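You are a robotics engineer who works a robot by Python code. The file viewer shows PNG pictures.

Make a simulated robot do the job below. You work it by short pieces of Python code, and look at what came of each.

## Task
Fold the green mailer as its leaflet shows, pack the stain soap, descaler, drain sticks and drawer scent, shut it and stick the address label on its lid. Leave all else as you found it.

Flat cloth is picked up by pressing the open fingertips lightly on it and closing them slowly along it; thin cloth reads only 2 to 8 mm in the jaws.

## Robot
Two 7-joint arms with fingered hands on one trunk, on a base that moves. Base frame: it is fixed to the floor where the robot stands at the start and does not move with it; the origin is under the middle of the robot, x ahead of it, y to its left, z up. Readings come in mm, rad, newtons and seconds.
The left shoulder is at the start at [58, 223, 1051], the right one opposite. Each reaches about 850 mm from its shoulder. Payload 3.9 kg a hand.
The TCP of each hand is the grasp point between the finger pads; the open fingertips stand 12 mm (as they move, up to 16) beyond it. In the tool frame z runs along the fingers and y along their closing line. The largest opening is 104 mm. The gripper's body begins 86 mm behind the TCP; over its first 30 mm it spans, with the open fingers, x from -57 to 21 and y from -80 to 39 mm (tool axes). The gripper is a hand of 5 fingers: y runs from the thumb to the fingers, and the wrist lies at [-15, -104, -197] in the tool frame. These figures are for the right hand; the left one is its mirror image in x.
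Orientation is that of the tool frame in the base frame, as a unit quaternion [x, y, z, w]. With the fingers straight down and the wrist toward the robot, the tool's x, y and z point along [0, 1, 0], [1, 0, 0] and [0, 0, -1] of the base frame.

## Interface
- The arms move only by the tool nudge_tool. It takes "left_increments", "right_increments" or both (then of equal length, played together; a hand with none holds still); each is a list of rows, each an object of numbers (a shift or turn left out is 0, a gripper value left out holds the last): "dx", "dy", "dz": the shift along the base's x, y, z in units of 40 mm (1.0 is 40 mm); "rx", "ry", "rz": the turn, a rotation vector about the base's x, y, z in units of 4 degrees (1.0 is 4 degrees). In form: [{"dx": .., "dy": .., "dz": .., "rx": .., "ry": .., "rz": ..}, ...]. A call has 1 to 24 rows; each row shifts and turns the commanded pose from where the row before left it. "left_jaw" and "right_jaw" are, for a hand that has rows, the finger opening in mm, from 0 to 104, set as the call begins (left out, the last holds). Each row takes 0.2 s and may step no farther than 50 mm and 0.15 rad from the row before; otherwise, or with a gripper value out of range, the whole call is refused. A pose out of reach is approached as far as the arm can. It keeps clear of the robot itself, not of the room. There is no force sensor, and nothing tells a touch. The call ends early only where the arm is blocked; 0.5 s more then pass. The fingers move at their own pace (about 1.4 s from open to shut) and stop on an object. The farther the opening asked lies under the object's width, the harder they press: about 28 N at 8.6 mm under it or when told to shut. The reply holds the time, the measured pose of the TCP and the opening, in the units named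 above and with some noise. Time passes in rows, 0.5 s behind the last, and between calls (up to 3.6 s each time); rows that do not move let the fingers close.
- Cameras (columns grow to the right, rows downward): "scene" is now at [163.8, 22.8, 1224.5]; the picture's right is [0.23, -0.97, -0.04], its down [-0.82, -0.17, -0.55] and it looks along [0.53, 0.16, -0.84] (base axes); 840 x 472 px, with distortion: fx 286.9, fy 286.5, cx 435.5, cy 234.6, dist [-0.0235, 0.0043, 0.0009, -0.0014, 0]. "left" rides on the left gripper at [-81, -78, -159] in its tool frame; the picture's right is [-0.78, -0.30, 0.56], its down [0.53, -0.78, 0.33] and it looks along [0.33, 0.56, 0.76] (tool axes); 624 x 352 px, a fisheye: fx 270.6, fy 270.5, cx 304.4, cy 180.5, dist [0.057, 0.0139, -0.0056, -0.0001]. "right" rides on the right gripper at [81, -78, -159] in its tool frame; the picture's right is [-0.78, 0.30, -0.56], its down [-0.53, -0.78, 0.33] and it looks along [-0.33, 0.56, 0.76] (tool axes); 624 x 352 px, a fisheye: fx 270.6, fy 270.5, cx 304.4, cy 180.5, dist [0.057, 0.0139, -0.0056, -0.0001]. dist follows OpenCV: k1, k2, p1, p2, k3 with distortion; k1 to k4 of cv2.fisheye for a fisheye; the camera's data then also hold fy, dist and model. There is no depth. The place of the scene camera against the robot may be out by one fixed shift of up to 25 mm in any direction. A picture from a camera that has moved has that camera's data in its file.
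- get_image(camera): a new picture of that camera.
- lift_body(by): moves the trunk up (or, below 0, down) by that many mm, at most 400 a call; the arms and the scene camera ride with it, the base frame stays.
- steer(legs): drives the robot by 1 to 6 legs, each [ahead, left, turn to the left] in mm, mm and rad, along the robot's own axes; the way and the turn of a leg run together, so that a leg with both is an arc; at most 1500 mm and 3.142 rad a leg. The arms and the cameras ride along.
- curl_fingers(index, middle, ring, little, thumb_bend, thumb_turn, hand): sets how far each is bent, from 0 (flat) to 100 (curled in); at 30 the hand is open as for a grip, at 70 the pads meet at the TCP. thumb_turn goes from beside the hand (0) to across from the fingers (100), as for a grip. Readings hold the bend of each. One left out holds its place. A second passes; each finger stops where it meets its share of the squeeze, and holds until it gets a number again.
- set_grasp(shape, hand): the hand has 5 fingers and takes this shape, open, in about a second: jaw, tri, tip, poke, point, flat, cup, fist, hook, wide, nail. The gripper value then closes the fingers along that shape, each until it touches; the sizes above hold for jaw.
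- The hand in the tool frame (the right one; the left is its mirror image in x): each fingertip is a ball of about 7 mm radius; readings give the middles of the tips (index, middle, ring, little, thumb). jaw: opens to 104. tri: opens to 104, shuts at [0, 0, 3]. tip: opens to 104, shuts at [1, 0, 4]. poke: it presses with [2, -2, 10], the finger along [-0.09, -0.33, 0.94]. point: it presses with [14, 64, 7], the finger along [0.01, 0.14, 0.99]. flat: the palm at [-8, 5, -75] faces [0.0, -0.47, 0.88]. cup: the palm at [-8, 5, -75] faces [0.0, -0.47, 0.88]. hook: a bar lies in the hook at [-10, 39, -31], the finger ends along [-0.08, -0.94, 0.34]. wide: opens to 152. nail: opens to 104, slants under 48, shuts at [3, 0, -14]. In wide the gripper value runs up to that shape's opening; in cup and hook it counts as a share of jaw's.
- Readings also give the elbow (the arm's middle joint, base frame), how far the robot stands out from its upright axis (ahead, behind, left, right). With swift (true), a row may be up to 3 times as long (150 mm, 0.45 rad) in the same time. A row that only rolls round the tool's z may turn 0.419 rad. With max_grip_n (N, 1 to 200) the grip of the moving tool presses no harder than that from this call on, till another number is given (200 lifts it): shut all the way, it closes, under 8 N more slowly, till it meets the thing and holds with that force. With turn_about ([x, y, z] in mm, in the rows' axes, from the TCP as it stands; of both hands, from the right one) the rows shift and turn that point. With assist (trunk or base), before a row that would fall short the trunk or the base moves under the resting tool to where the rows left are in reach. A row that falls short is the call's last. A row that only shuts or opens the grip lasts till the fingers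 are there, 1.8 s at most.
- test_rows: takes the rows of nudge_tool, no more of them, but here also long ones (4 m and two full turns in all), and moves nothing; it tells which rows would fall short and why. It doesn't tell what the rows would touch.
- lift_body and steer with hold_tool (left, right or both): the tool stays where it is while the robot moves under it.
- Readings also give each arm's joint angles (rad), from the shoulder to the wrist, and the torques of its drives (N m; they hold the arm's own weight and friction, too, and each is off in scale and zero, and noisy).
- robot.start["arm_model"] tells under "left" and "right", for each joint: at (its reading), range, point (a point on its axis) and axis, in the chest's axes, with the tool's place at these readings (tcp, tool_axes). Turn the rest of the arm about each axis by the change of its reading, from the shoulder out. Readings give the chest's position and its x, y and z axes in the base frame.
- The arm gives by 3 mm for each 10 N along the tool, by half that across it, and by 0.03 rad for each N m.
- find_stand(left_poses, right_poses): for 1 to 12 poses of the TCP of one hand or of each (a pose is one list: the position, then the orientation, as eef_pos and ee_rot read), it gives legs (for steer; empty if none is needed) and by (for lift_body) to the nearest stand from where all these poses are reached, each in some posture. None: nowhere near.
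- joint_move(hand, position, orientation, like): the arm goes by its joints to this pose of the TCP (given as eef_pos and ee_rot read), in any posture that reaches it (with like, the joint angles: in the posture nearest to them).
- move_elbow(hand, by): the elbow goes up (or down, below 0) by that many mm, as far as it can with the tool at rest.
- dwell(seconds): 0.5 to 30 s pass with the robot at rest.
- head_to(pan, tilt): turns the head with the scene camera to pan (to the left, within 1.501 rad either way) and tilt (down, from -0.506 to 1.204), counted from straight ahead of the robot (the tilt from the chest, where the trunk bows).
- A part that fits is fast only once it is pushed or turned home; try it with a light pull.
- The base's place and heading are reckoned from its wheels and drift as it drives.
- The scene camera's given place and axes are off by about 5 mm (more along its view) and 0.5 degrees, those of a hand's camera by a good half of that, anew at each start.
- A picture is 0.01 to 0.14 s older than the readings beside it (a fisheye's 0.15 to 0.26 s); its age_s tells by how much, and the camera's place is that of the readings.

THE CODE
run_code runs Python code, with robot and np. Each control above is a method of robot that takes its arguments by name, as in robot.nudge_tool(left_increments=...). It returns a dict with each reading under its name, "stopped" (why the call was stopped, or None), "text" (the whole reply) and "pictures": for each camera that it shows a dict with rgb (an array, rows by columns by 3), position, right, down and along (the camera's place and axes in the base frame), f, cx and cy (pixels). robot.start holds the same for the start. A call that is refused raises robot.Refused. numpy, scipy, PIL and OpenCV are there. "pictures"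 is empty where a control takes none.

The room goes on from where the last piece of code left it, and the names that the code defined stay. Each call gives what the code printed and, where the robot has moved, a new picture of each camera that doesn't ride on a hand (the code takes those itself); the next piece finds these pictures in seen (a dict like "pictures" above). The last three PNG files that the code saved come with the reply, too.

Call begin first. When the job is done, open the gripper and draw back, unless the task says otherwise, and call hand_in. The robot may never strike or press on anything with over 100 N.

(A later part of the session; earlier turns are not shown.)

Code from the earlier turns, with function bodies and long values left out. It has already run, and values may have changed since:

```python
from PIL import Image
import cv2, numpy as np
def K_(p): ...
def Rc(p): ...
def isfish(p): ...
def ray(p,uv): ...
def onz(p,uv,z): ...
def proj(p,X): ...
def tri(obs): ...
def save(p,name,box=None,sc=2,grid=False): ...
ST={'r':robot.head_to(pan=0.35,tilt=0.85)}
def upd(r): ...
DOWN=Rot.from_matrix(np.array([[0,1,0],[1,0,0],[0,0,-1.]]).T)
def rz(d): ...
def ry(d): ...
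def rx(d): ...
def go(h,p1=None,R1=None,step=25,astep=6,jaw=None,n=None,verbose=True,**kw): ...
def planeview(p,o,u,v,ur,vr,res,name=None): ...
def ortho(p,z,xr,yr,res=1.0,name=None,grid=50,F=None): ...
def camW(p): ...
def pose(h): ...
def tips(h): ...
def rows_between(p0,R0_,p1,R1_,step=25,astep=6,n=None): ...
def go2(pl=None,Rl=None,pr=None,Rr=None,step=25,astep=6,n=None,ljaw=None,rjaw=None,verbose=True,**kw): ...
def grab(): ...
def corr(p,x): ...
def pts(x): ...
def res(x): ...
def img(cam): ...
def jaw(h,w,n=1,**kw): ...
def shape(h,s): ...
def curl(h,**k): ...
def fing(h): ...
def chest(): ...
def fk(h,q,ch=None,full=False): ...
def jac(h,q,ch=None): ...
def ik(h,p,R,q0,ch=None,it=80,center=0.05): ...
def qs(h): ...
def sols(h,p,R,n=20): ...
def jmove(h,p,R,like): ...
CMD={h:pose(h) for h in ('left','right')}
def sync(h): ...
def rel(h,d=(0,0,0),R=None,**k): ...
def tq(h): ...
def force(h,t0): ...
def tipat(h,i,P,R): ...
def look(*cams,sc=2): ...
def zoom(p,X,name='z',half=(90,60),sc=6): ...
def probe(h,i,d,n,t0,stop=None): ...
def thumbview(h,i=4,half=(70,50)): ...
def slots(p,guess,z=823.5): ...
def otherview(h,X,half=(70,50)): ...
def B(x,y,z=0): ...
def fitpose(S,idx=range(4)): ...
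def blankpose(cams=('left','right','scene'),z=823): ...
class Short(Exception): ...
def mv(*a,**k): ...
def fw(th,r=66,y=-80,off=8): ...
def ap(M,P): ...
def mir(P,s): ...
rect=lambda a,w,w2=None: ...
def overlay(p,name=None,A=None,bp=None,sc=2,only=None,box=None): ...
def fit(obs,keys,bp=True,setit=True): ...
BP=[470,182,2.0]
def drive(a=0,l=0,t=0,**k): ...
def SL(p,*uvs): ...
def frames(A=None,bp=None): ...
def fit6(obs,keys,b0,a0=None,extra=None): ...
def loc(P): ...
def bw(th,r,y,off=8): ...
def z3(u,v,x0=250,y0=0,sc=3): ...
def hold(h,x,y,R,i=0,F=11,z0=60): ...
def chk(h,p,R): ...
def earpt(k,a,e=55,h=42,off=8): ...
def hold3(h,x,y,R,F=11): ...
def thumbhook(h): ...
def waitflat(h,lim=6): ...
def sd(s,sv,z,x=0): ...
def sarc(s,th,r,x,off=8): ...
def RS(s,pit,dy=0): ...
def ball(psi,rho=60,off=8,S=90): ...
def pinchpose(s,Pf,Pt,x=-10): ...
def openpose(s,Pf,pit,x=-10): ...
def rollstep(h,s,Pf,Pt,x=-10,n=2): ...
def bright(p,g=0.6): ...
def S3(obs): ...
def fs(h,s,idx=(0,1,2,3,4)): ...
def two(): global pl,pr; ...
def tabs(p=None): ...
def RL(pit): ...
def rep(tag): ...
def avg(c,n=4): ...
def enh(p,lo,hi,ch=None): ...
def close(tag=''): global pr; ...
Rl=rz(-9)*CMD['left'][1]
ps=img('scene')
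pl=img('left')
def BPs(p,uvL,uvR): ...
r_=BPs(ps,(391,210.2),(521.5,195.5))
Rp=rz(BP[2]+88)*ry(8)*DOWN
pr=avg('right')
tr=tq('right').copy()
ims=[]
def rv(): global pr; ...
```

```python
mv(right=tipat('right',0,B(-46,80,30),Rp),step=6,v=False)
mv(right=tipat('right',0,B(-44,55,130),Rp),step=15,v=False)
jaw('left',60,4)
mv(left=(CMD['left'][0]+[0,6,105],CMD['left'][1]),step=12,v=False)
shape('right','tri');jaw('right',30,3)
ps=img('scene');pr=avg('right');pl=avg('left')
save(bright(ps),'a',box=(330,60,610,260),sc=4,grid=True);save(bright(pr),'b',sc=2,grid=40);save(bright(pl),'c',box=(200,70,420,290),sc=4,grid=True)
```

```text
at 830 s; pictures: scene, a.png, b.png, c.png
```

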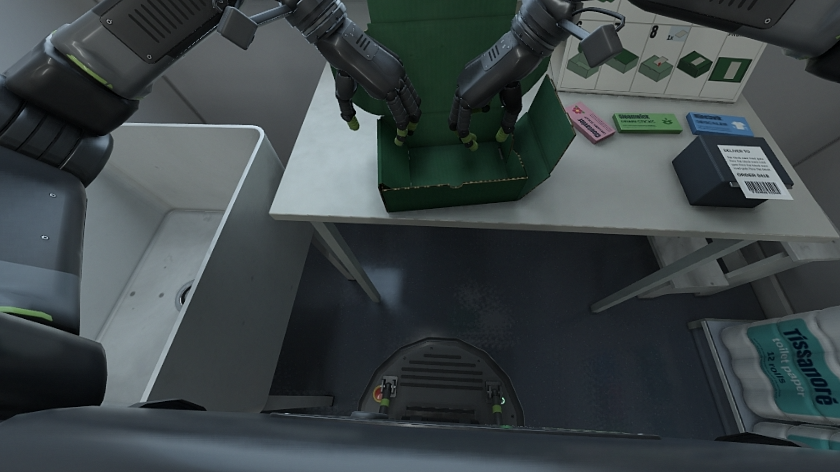

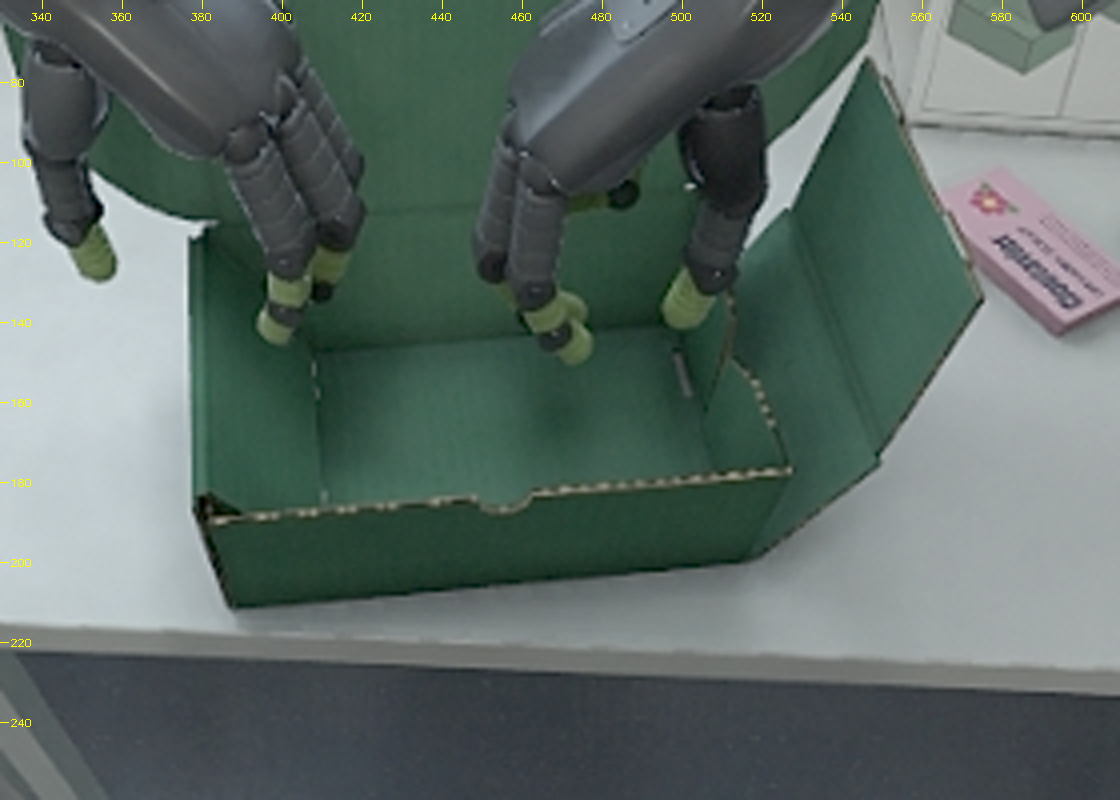

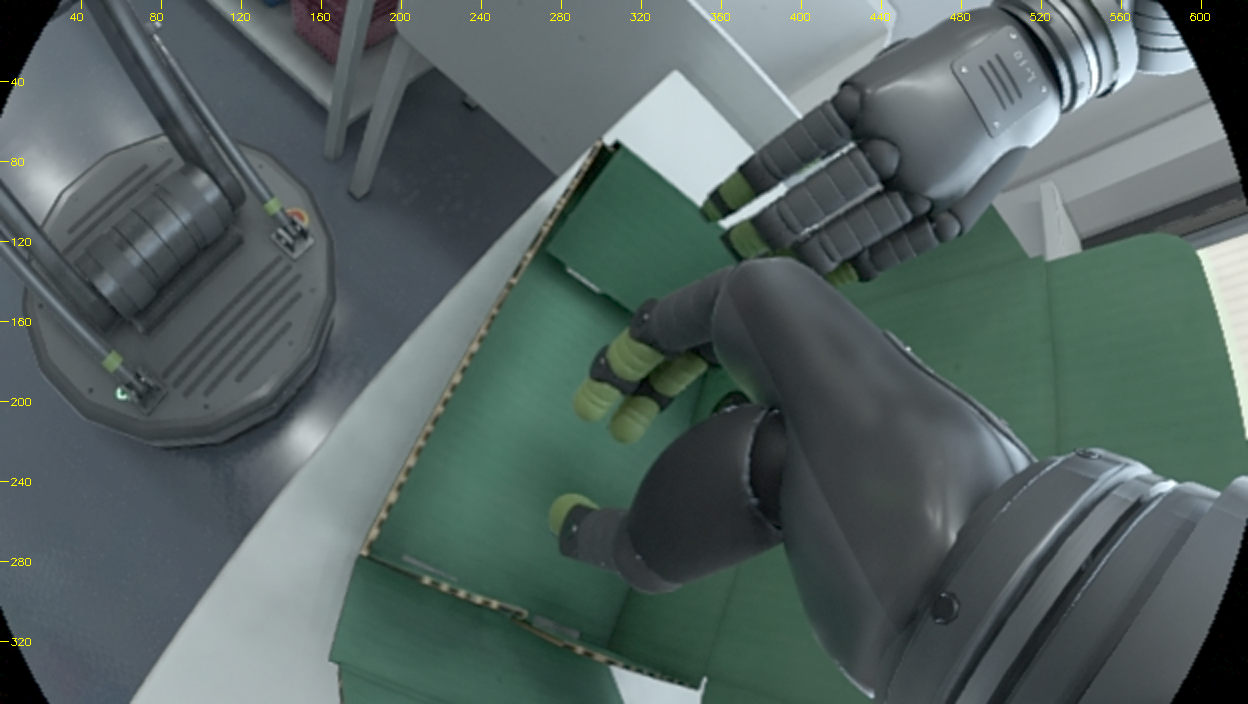

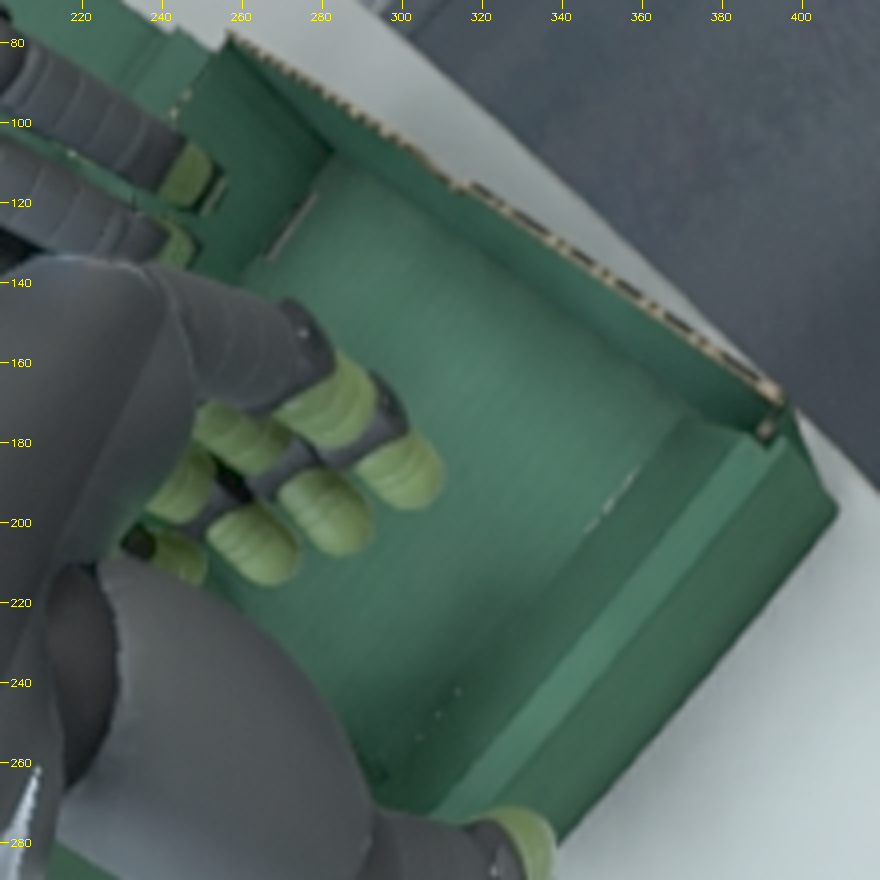

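```python
r_=BPs(ps,(387.3,210.8),(517.5,199.3));print(r_);BP[:]=r_[0]
print('outer bottom',loc(onz(pl,(409,197),822)),loc(onz(pl,(339,281),822)))
print('slots',loc(onz(ps,(500,152.3),823.5)),loc(onz(pl,(272.5,125.5),823.5)),loc(onz(pr,(277.5,314),823.5)))
print('tab rear end',S3([(pl,(346,201.5)),(pr,(299.5,146)),(ps,(410,181.5))]))
print('inner top front',S3([(pl,(386,178)),(pr,(310.5,73.5)),(ps,(381.5,183))]))
print('outer top front',S3([(pl,(395,182.5)),(ps,(377.5,186))]))
print('inner bottom front',S3([(pl,(371,172)),(pr,(273,126))]))
for uv in ((377,119),(380.5,116),(379,150)): print(loc(onz(ps,uv,822+77)))
save(bright(ps,0.5),'a',box=(365,100,435,200),sc=10,grid=10)
```

```text
([np.float64(475.3), np.float64(153.4), np.float64(8.9)], np.float64(243.74959946872178))
outer bottom [[-76.645 122.359   0.   ]] [[ 46.018 124.076   0.   ]]
slots [[  40.834 -112.789    1.5  ]] [[ -40.358 -110.94     1.5  ]] [[  41.37  -115.286    1.5  ]]
tab rear end (array([-27.1,  46.1,  16.4]), [1.9, 1.9, 1.4])
inner top front (array([-72.4,   1.6,  78.4]), [0.7, 1.3, 0.9])
outer top front (array([-75. ,  -5.4,  73.9]), [0.4, 0.4])
inner bottom front (array([-69.4,  45.6,  16.3]), [2.8, 2.8])
[[ 76.913 125.484  77.   ]]
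[[ 84.272 118.936  77.   ]]
[[ -0.729 122.519  77.   ]]
at 830 s; pictures: a.png
```

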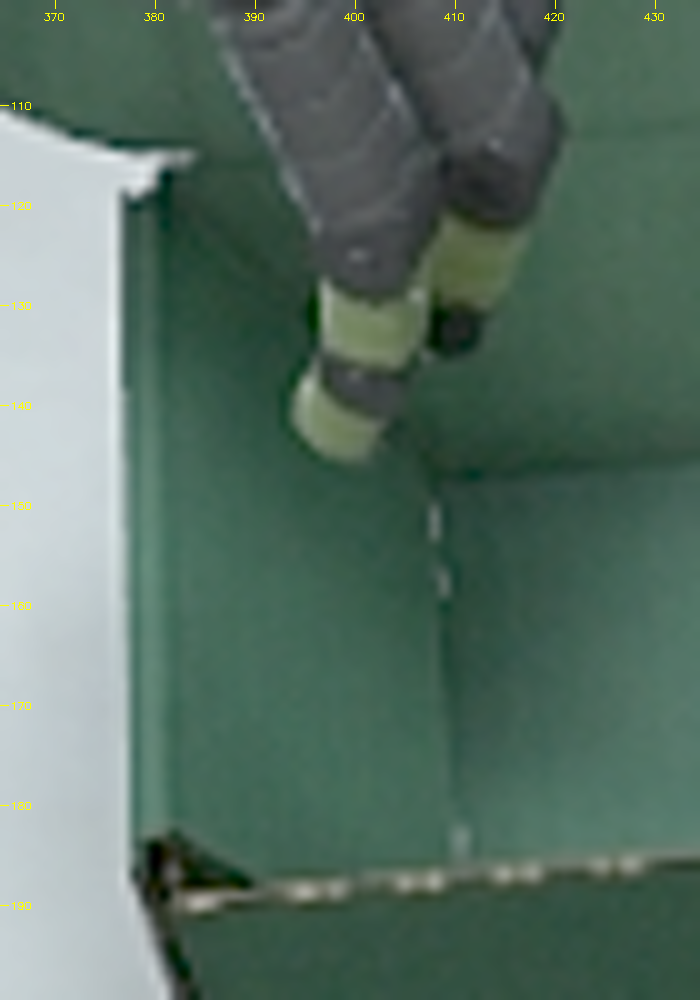

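```python
Rb=RL(-15)
mv(left=(B(0,125,125),Rb),right=tipat('right',0,B(-25,10,130),rz(BP[2]+88)*DOWN),ljaw=0,step=12,v=False)
shape('right','point');jaw('left',0,4)
print(ST['r']['left_fingertips'],ST['r']['right_fingertips'],loc(tips('left')).round(1))
mv(left=tipat('left',1,B(8,118.5,94),Rb),step=8,v=False);upd(robot.dwell(seconds=0.5))
print(loc(tips('left')).round(1))
ps=img('scene');pr=avg('right');pl=avg('left')
save(bright(ps),'a',box=(340,90,480,220),sc=7,grid=True);save(bright(pr),'b',box=(240,20,460,200),sc=4,grid=True);save(bright(pl),'c',box=(230,130,430,300),sc=5,grid=True)
```

```text
[[-5.6, 4.0, 4.2], [11.9, 1.1, 3.0], [26.6, 4.4, 0.0], [42.7, 5.6, -12.1], [2.2, -0.4, 0.1]] [[14.1, 62.7, 0.3], [-9.5, -7.1, -57.5], [-24.7, -10.1, -62.3], [-37.3, -9.8, -67.2], [16.8, 31.4, -27.1]] [[ -9.5 121.1 120.7]
 [  8.  124.2 121.2]
 [ 22.7 121.8 124.9]
 [ 38.8 123.8 136.9]
 [ -1.7 126.4 123.6]]
[[-13.4 116.5  92.5]
 [  2.1 118.5  93.1]
 [ 18.8 117.2  96.7]
 [ 34.9 119.2 108.7]
 [ -6.8 120.2  96.4]]
at 836 s; pictures: scene, a.png, b.png, c.png
```

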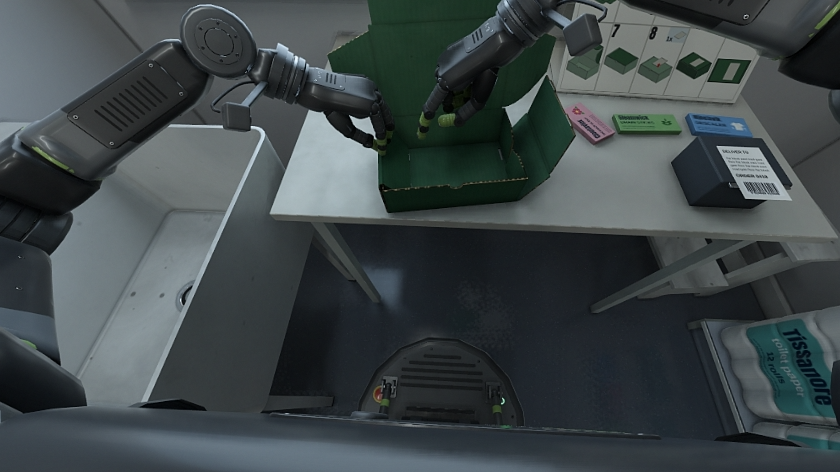

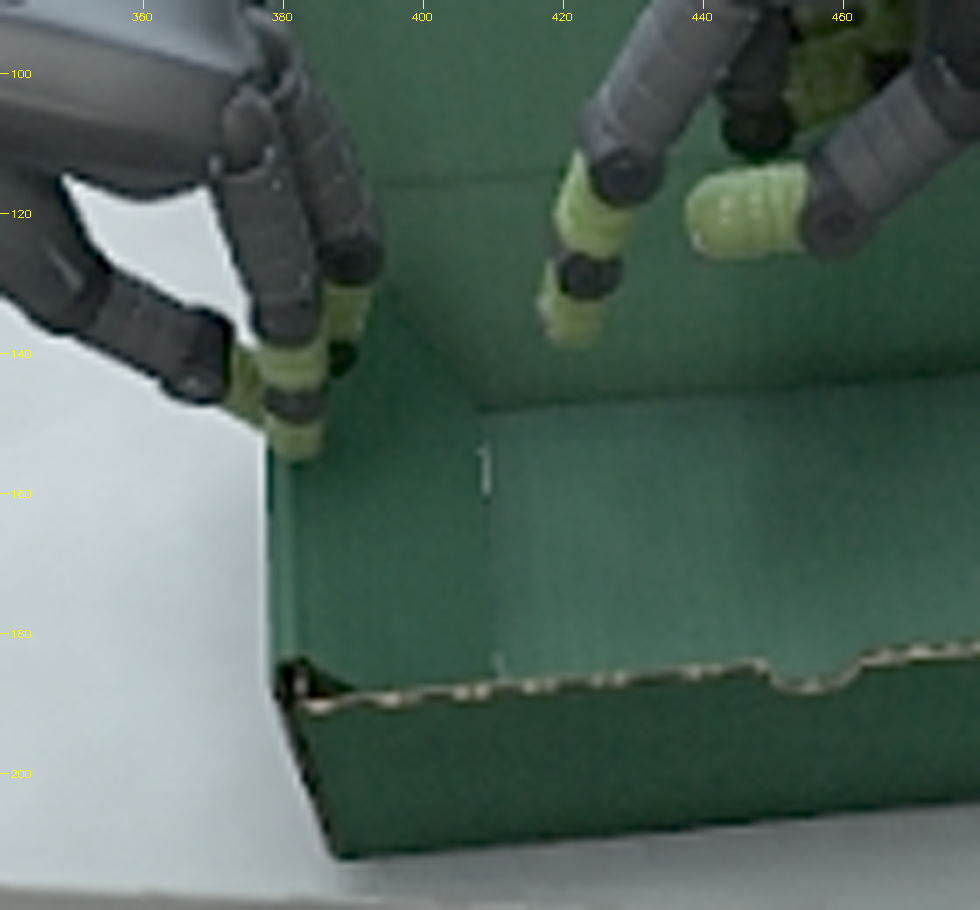

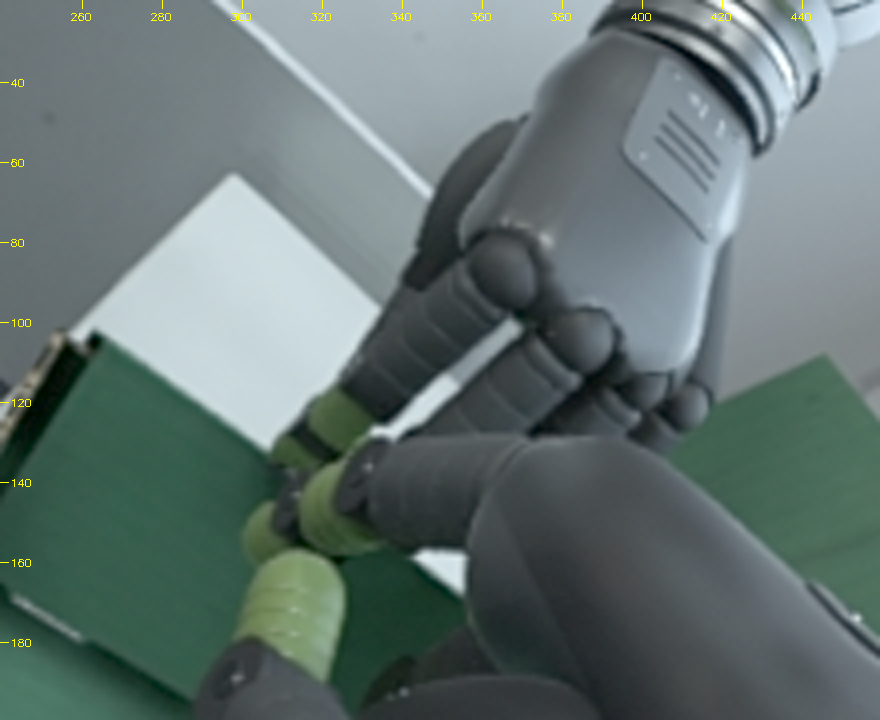

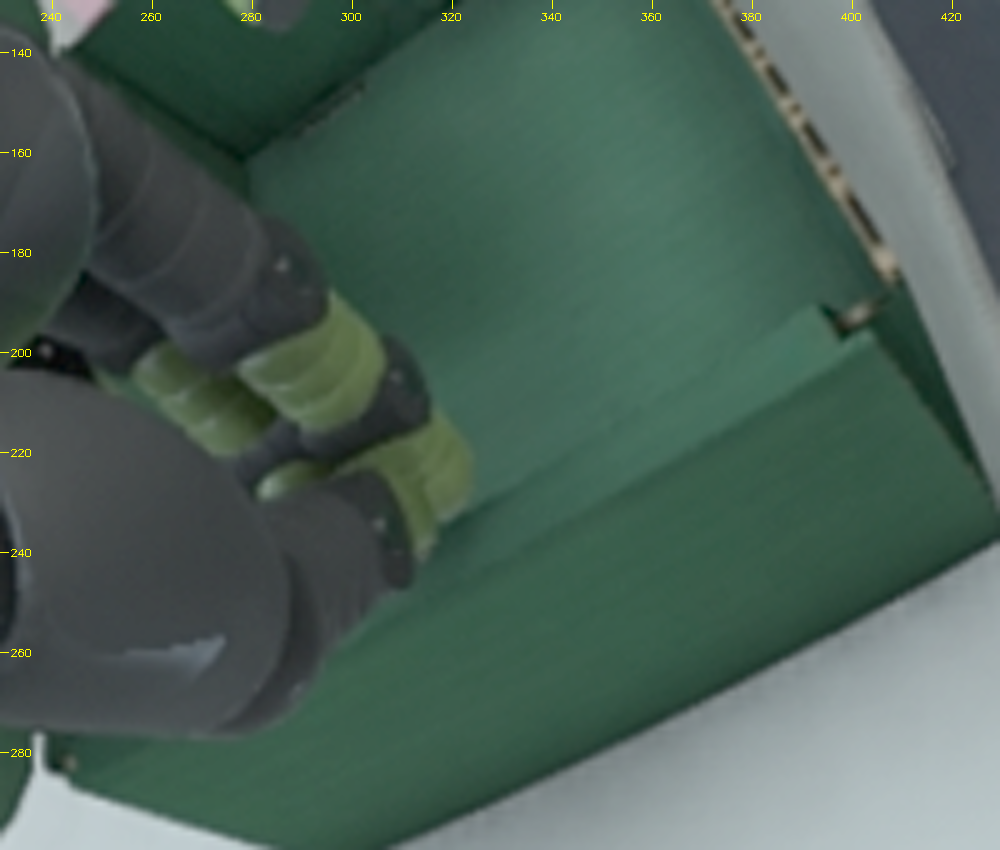

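```python
o_=rz(BP[2]).apply([0,1,0])
rel('left',o_*1.0,v=False);tl=tq('left').copy()
for k in range(10):
    rel('left',(0,0,-2.5),v=False);f=force('left',tl)
    print(loc(tips('left'))[[0,1,4]][:,1:].round(1).tolist(),f.round(1))
    if f[2]>9: break
ps=img('scene');pr=avg('right');pl=avg('left')
save(bright(ps),'a',box=(340,90,480,220),sc=7,grid=True);save(bright(pr),'b',box=(200,80,400,240),sc=5,grid=True);save(bright(pl),'c',box=(230,130,430,300),sc=5,grid=True)
```

```text
[[117.2, 90.2], [119.2, 90.8], [120.9, 94.1]] [-0.4  0.7  0.3]
[[116.9, 89.8], [119.0, 90.4], [120.7, 93.6]] [-1.3  1.7  3.8]
[[116.5, 88.5], [119.9, 88.5], [120.4, 91.9]] [-1.5  1.6  6. ]
[[118.3, 86.6], [121.2, 87.2], [123.0, 88.7]] [-0.4  1.   8.8]
[[117.2, 86.1], [119.5, 87.5], [122.9, 86.4]] [-2.2  2.7 12.2]
at 840 s; pictures: scene, a.png, b.png, c.png
```

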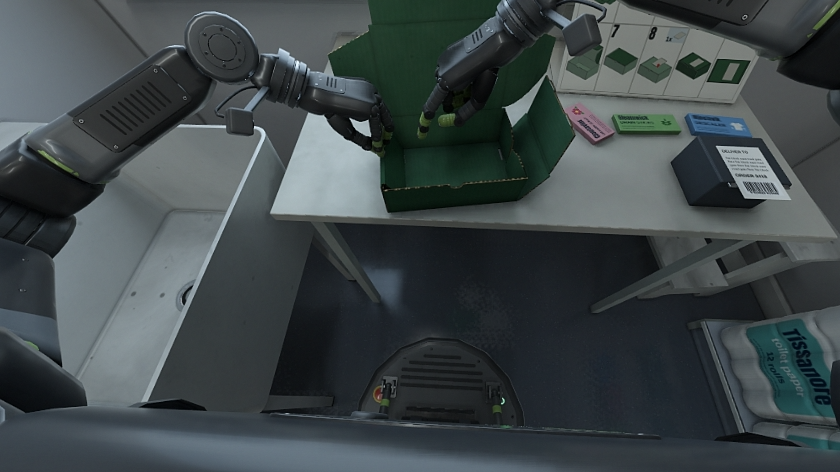

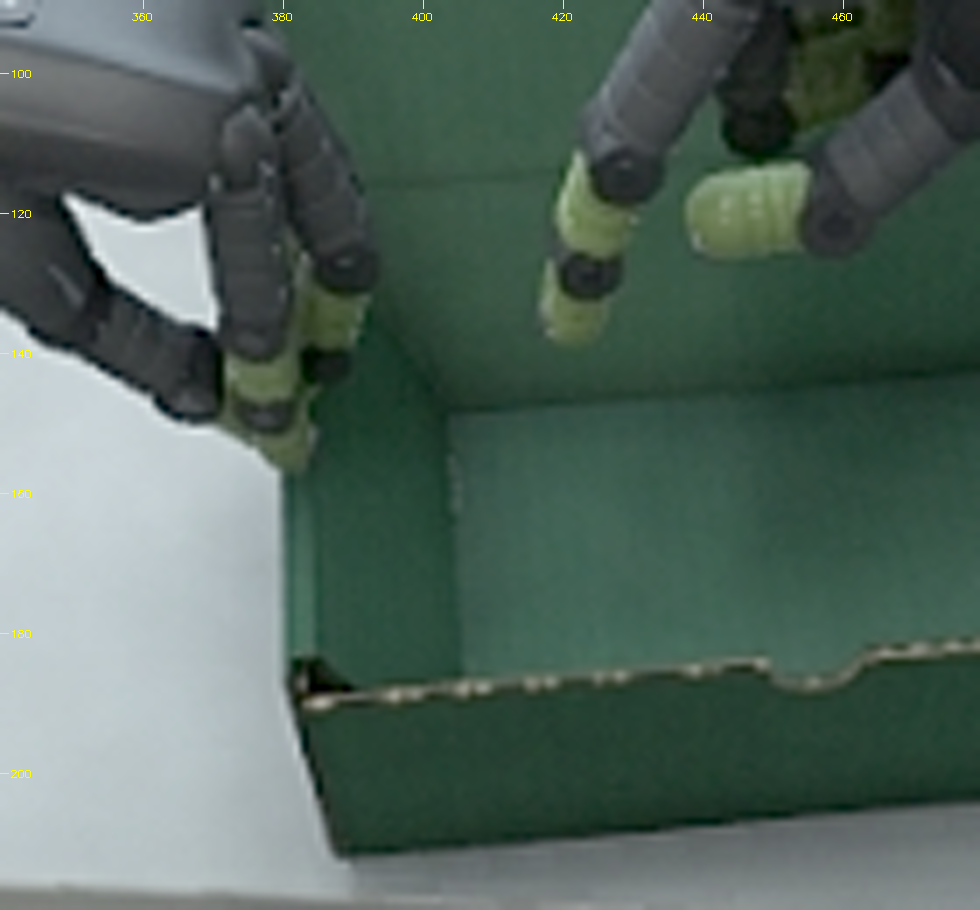

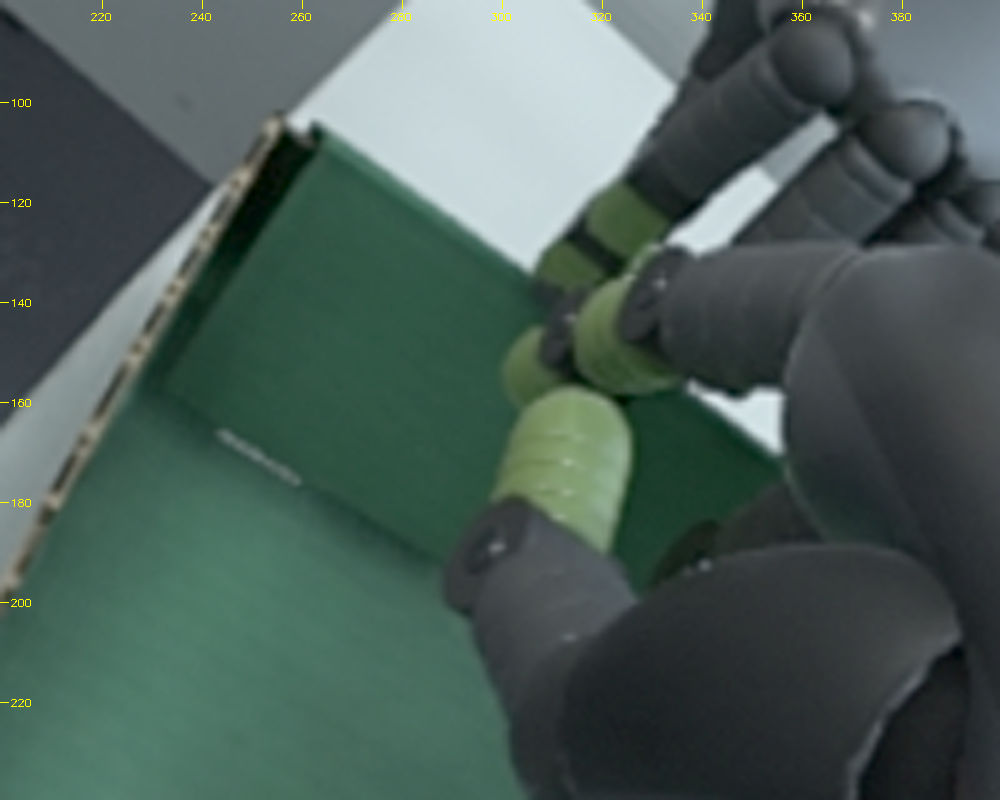

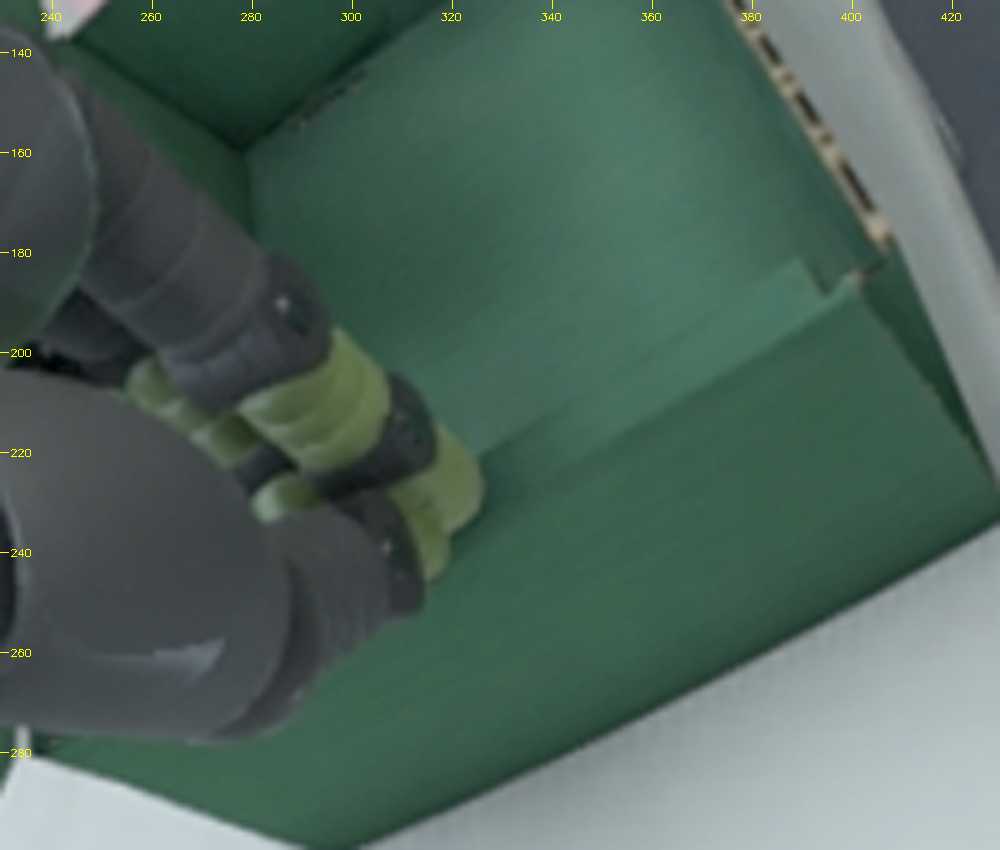

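```python
Rq=rz(BP[2]+88)*DOWN
mv(right=tipat('right',0,B(-12,50,100),Rq),step=12,v=False)
mv(right=tipat('right',0,B(-12,68,18),Rq),step=12,v=False);upd(robot.dwell(seconds=0.5));tr=tq('right').copy()
ims=[]
for k in range(12):
    rel('right',o_*4+[0,0,-0.3],v=False);f=force('right',tr);t=loc(tips('right'))[0]
    print(round(120.5-t[1],1),round(t[2],1),f.round(1),force('left',tl).round(1),loc(tips('left'))[[0,1,4]][:,1:].round(0).tolist())
    if k in (5,8) or f@o_<-8: rv()
    if f@o_<-8: break
Image.fromarray(np.hstack(ims)).save('a.png')
pl=avg('left');save(bright(img('scene')),'b',box=(340,90,480,220),sc=7,grid=True);save(bright(pl),'c',box=(230,130,430,300),sc=5,grid=True)
```

```text
50.2 16.3 [-0.3 -1.1  1.3] [-1.5  0.5 12.3] [[119.0, 87.0], [121.0, 87.0], [118.0, 90.0]]
45.8 16.6 [-0.3 -1.   0.9] [-1.7  0.6 12.3] [[118.0, 86.0], [121.0, 87.0], [118.0, 90.0]]
41.0 18.1 [-0.2 -0.7  1.1] [-1.7  0.9 12.7] [[118.0, 86.0], [121.0, 87.0], [118.0, 90.0]]
37.6 16.2 [-0.3 -1.1  1.5] [-1.4  0.7 12.3] [[119.0, 86.0], [121.0, 87.0], [118.0, 90.0]]
33.8 17.8 [-0.4 -0.8  0.9] [-1.8  1.4 13. ] [[118.0, 86.0], [121.0, 87.0], [118.0, 90.0]]
29.1 17.0 [-0.4 -1.   1.3] [-1.8  0.8 12.6] [[118.0, 86.0], [121.0, 87.0], [118.0, 90.0]]
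26.7 15.6 [-0.4 -1.1  1.2] [-1.6  0.5 11.9] [[119.0, 86.0], [121.0, 87.0], [118.0, 90.0]]
22.8 16.0 [-0.2 -1.   0.4] [-1.7  1.  12.1] [[118.0, 86.0], [121.0, 87.0], [118.0, 90.0]]
22.0 14.7 [-0.2 -3.2  2.8] [-1.3  1.5 11.8] [[119.0, 87.0], [121.0, 87.0], [118.0, 90.0]]
20.4 15.2 [ 0.8 -6.1  4.2] [-1.5  2.1 11.7] [[119.0, 87.0], [121.0, 87.0], [118.0, 90.0]]
17.6 13.6 [ 1.  -9.1  4.3] [-1.8  4.3 11.9] [[120.0, 88.0], [122.0, 88.0], [119.0, 91.0]]
at 850 s; pictures: scene, a.png, b.png, c.png
```

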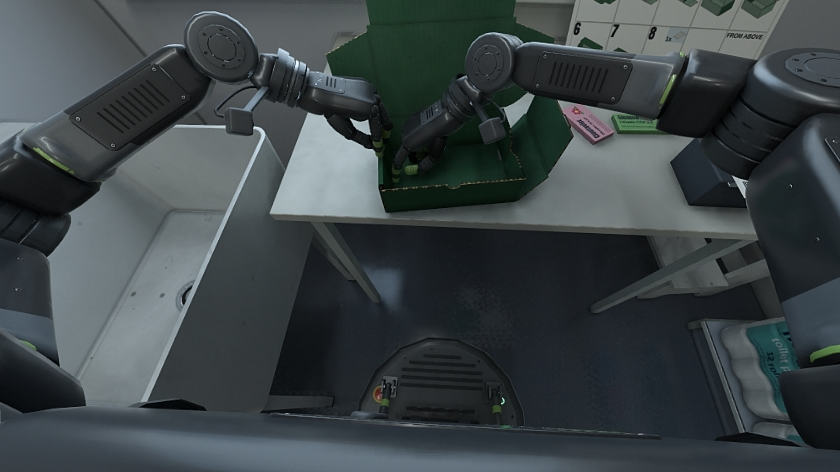

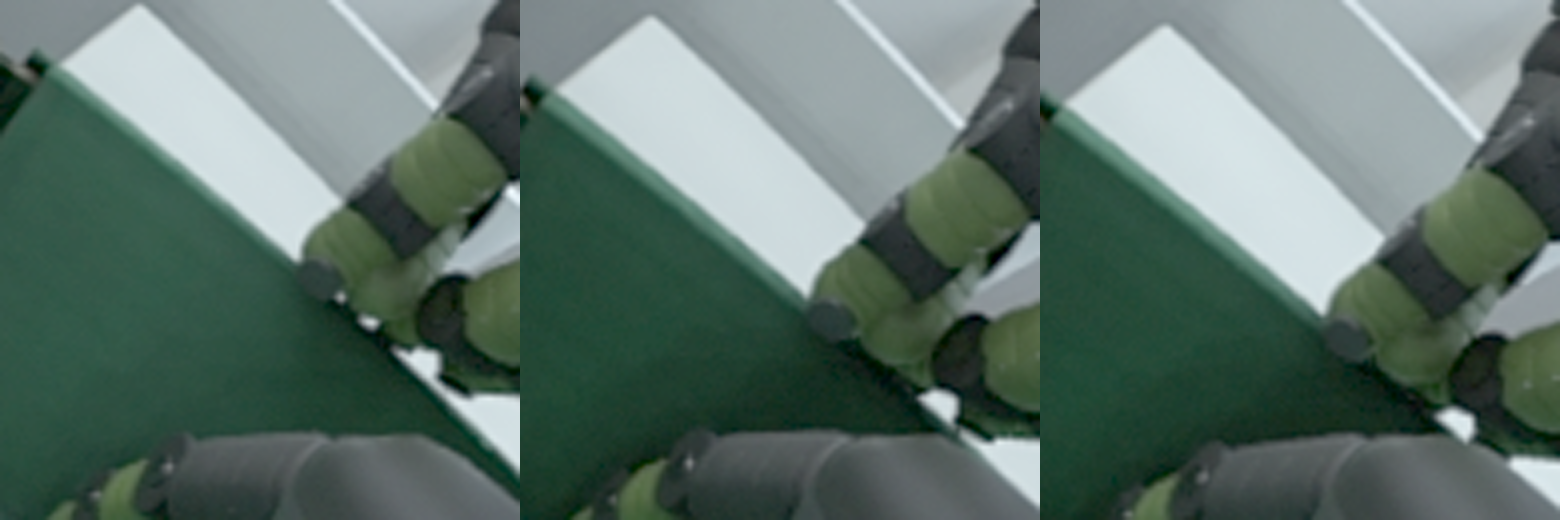

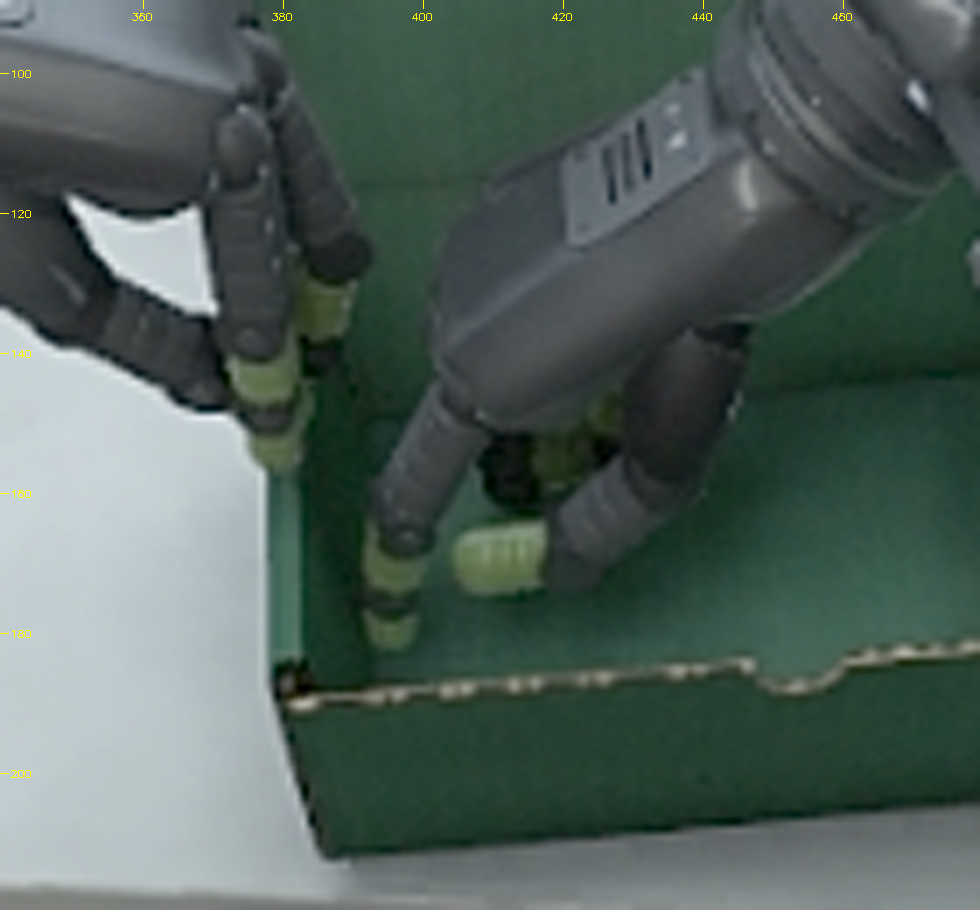

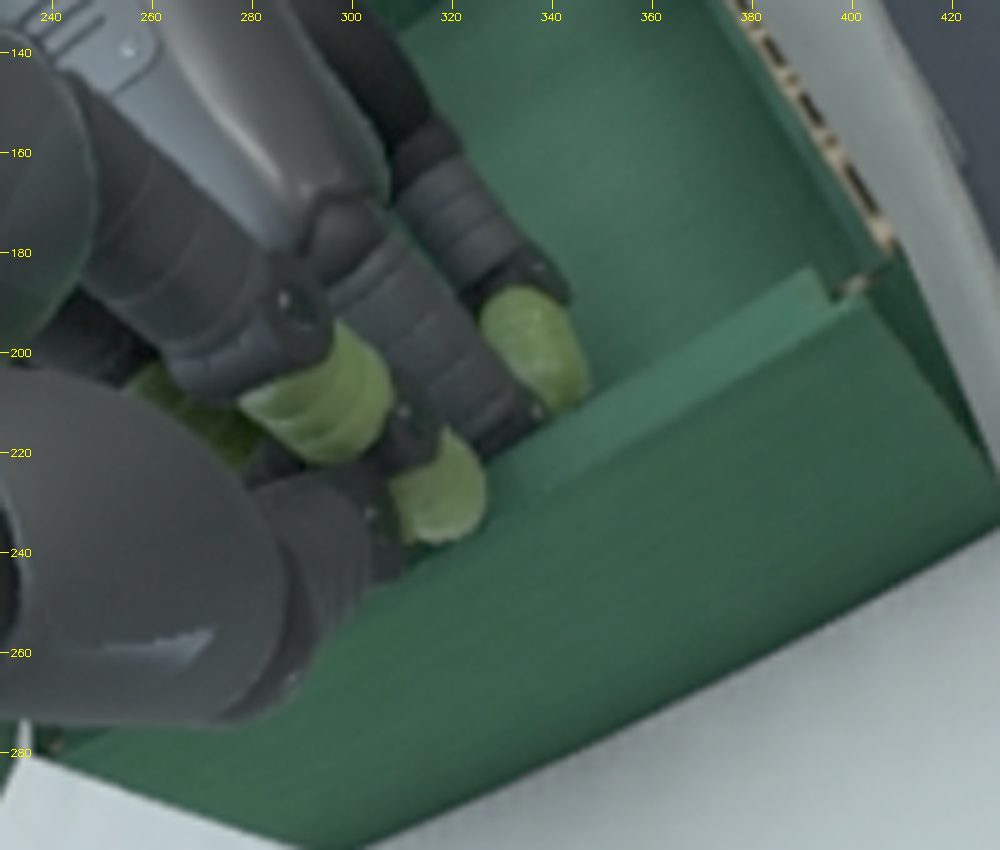

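```python
def st2():
    f=force('right',tr);t=loc(tips('right'))[0]
    print('R',round(120.5-t[1],1),round(t[2],1),f.round(1),'L',force('left',tl).round(1),loc(tips('left'))[[0,1,4]][:,1:].round(0).tolist());return f
ims=[]
def rv():
    global pr
    pr=avg('right',3);ims.append(cv2.resize(bright(pr,0.5)['rgb'][35:175,235:355],None,fx=4,fy=4,interpolation=cv2.INTER_CUBIC))
rv()
for k in range(3):
    rel('left',np.array([0,0,-2.5])-o_*1.2,v=False);st2()
rv()
for k in range(3):
    rel('right',o_*3+[0,0,0.6],v=False);f=st2()
    if f@o_<-15: break
rv()
Image.fromarray(np.hstack(ims)).save('a.png')
pl=avg('left');save(bright(img('scene')),'b',box=(340,90,480,220),sc=7,grid=True);save(bright(pl),'c',box=(230,130,430,300),sc=5,grid=True)
```

```text
R 17.7 14.2 [  1.5 -10.9   4.2] L [-1.   6.4 14.8] [[120.0, 88.0], [122.0, 88.0], [119.0, 91.0]]
R 17.0 14.5 [  2.2 -13.1   3.1] L [-2.5 10.9 21. ] [[120.0, 88.0], [122.0, 88.0], [119.0, 91.0]]
R 17.5 14.5 [  2.6 -14.9   3.3] L [-2.6 11.2 23.7] [[120.0, 88.0], [122.0, 88.0], [119.0, 91.0]]
R 17.8 14.6 [  2.8 -17.5   2.9] L [-3.  12.6 24.4] [[120.0, 88.0], [122.0, 88.0], [119.0, 91.0]]
at 853 s; pictures: scene, a.png, b.png, c.png
```

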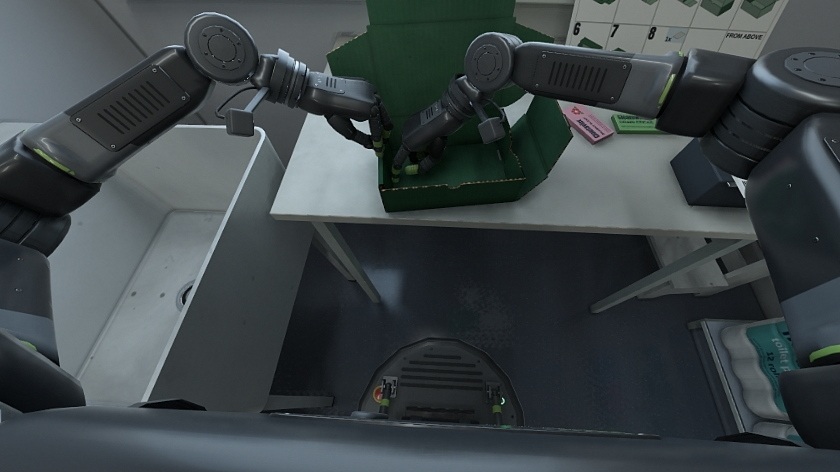

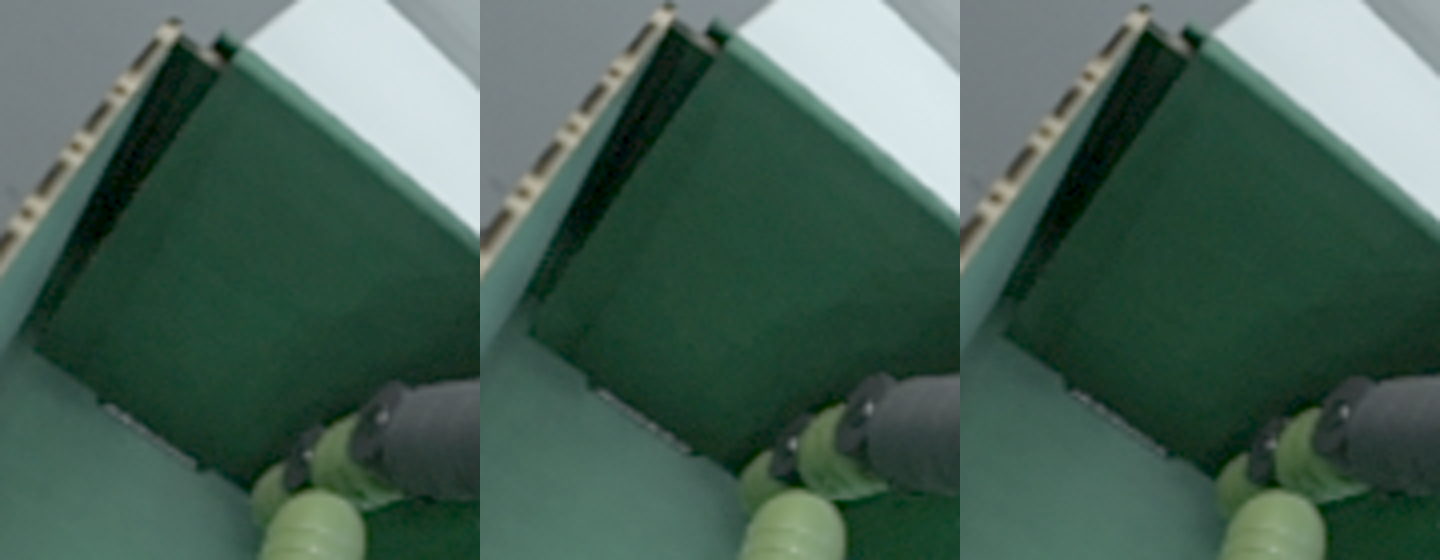

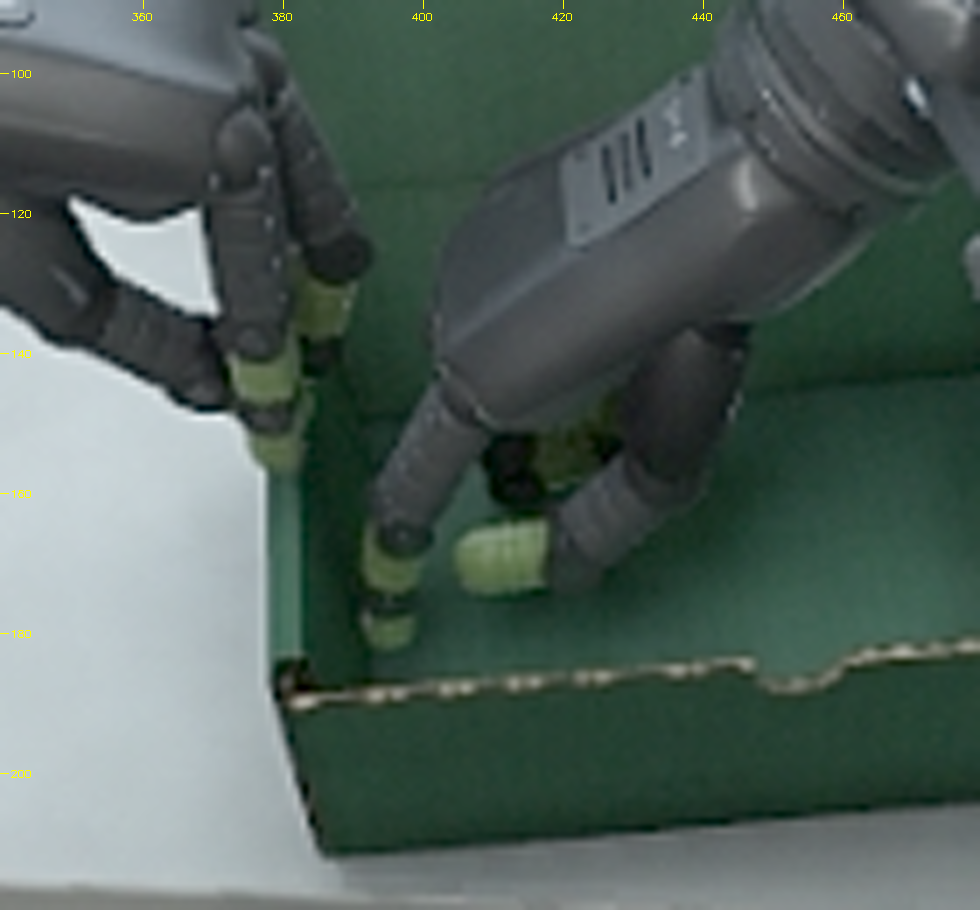

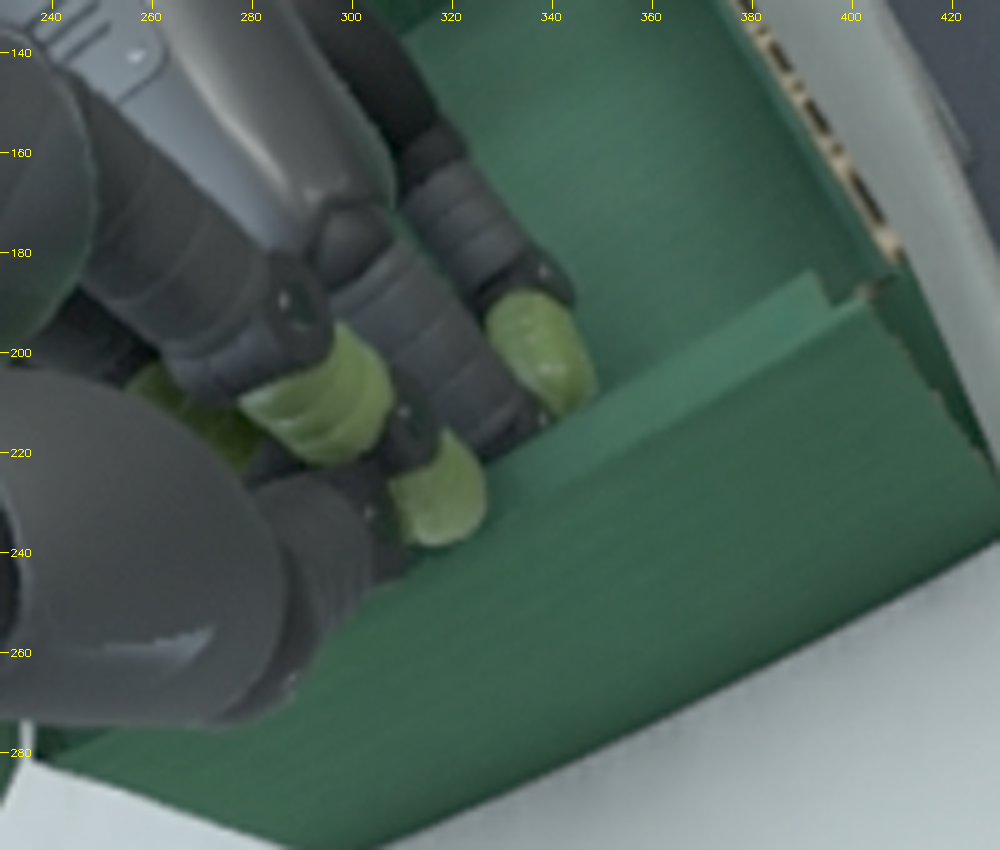

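```python
pr=avg('right',10)
save(enh(pr,0,70),'a',box=(235,105,305,160),sc=18,grid=10)
save(enh(pr,0,140),'b',box=(265,30,325,70),sc=18,grid=10)
print(loc(pr['position']))
for uv in ((262,133),(286,148),(246.5,118.5),(292,150)): print(uv,loc(onz(pr,uv,824.5)).round(1))
print(loc(onz(pl,(430,237),822)),loc(onz(pl,(308,299),822)))
```

```text
[-80.864 -33.326 174.009]
(262, 133) [[-52.1 106.2   2.5]]
(286, 148) [[-28.2 107.4   2.5]]
(246.5, 118.5) [[-69.  109.7   2.5]]
(292, 150) [[-22.6 109.3   2.5]]
[[-72.464 126.034   0.   ]] [[ 62.96  126.682   0.   ]]
at 853 s; pictures: a.png, b.png
```

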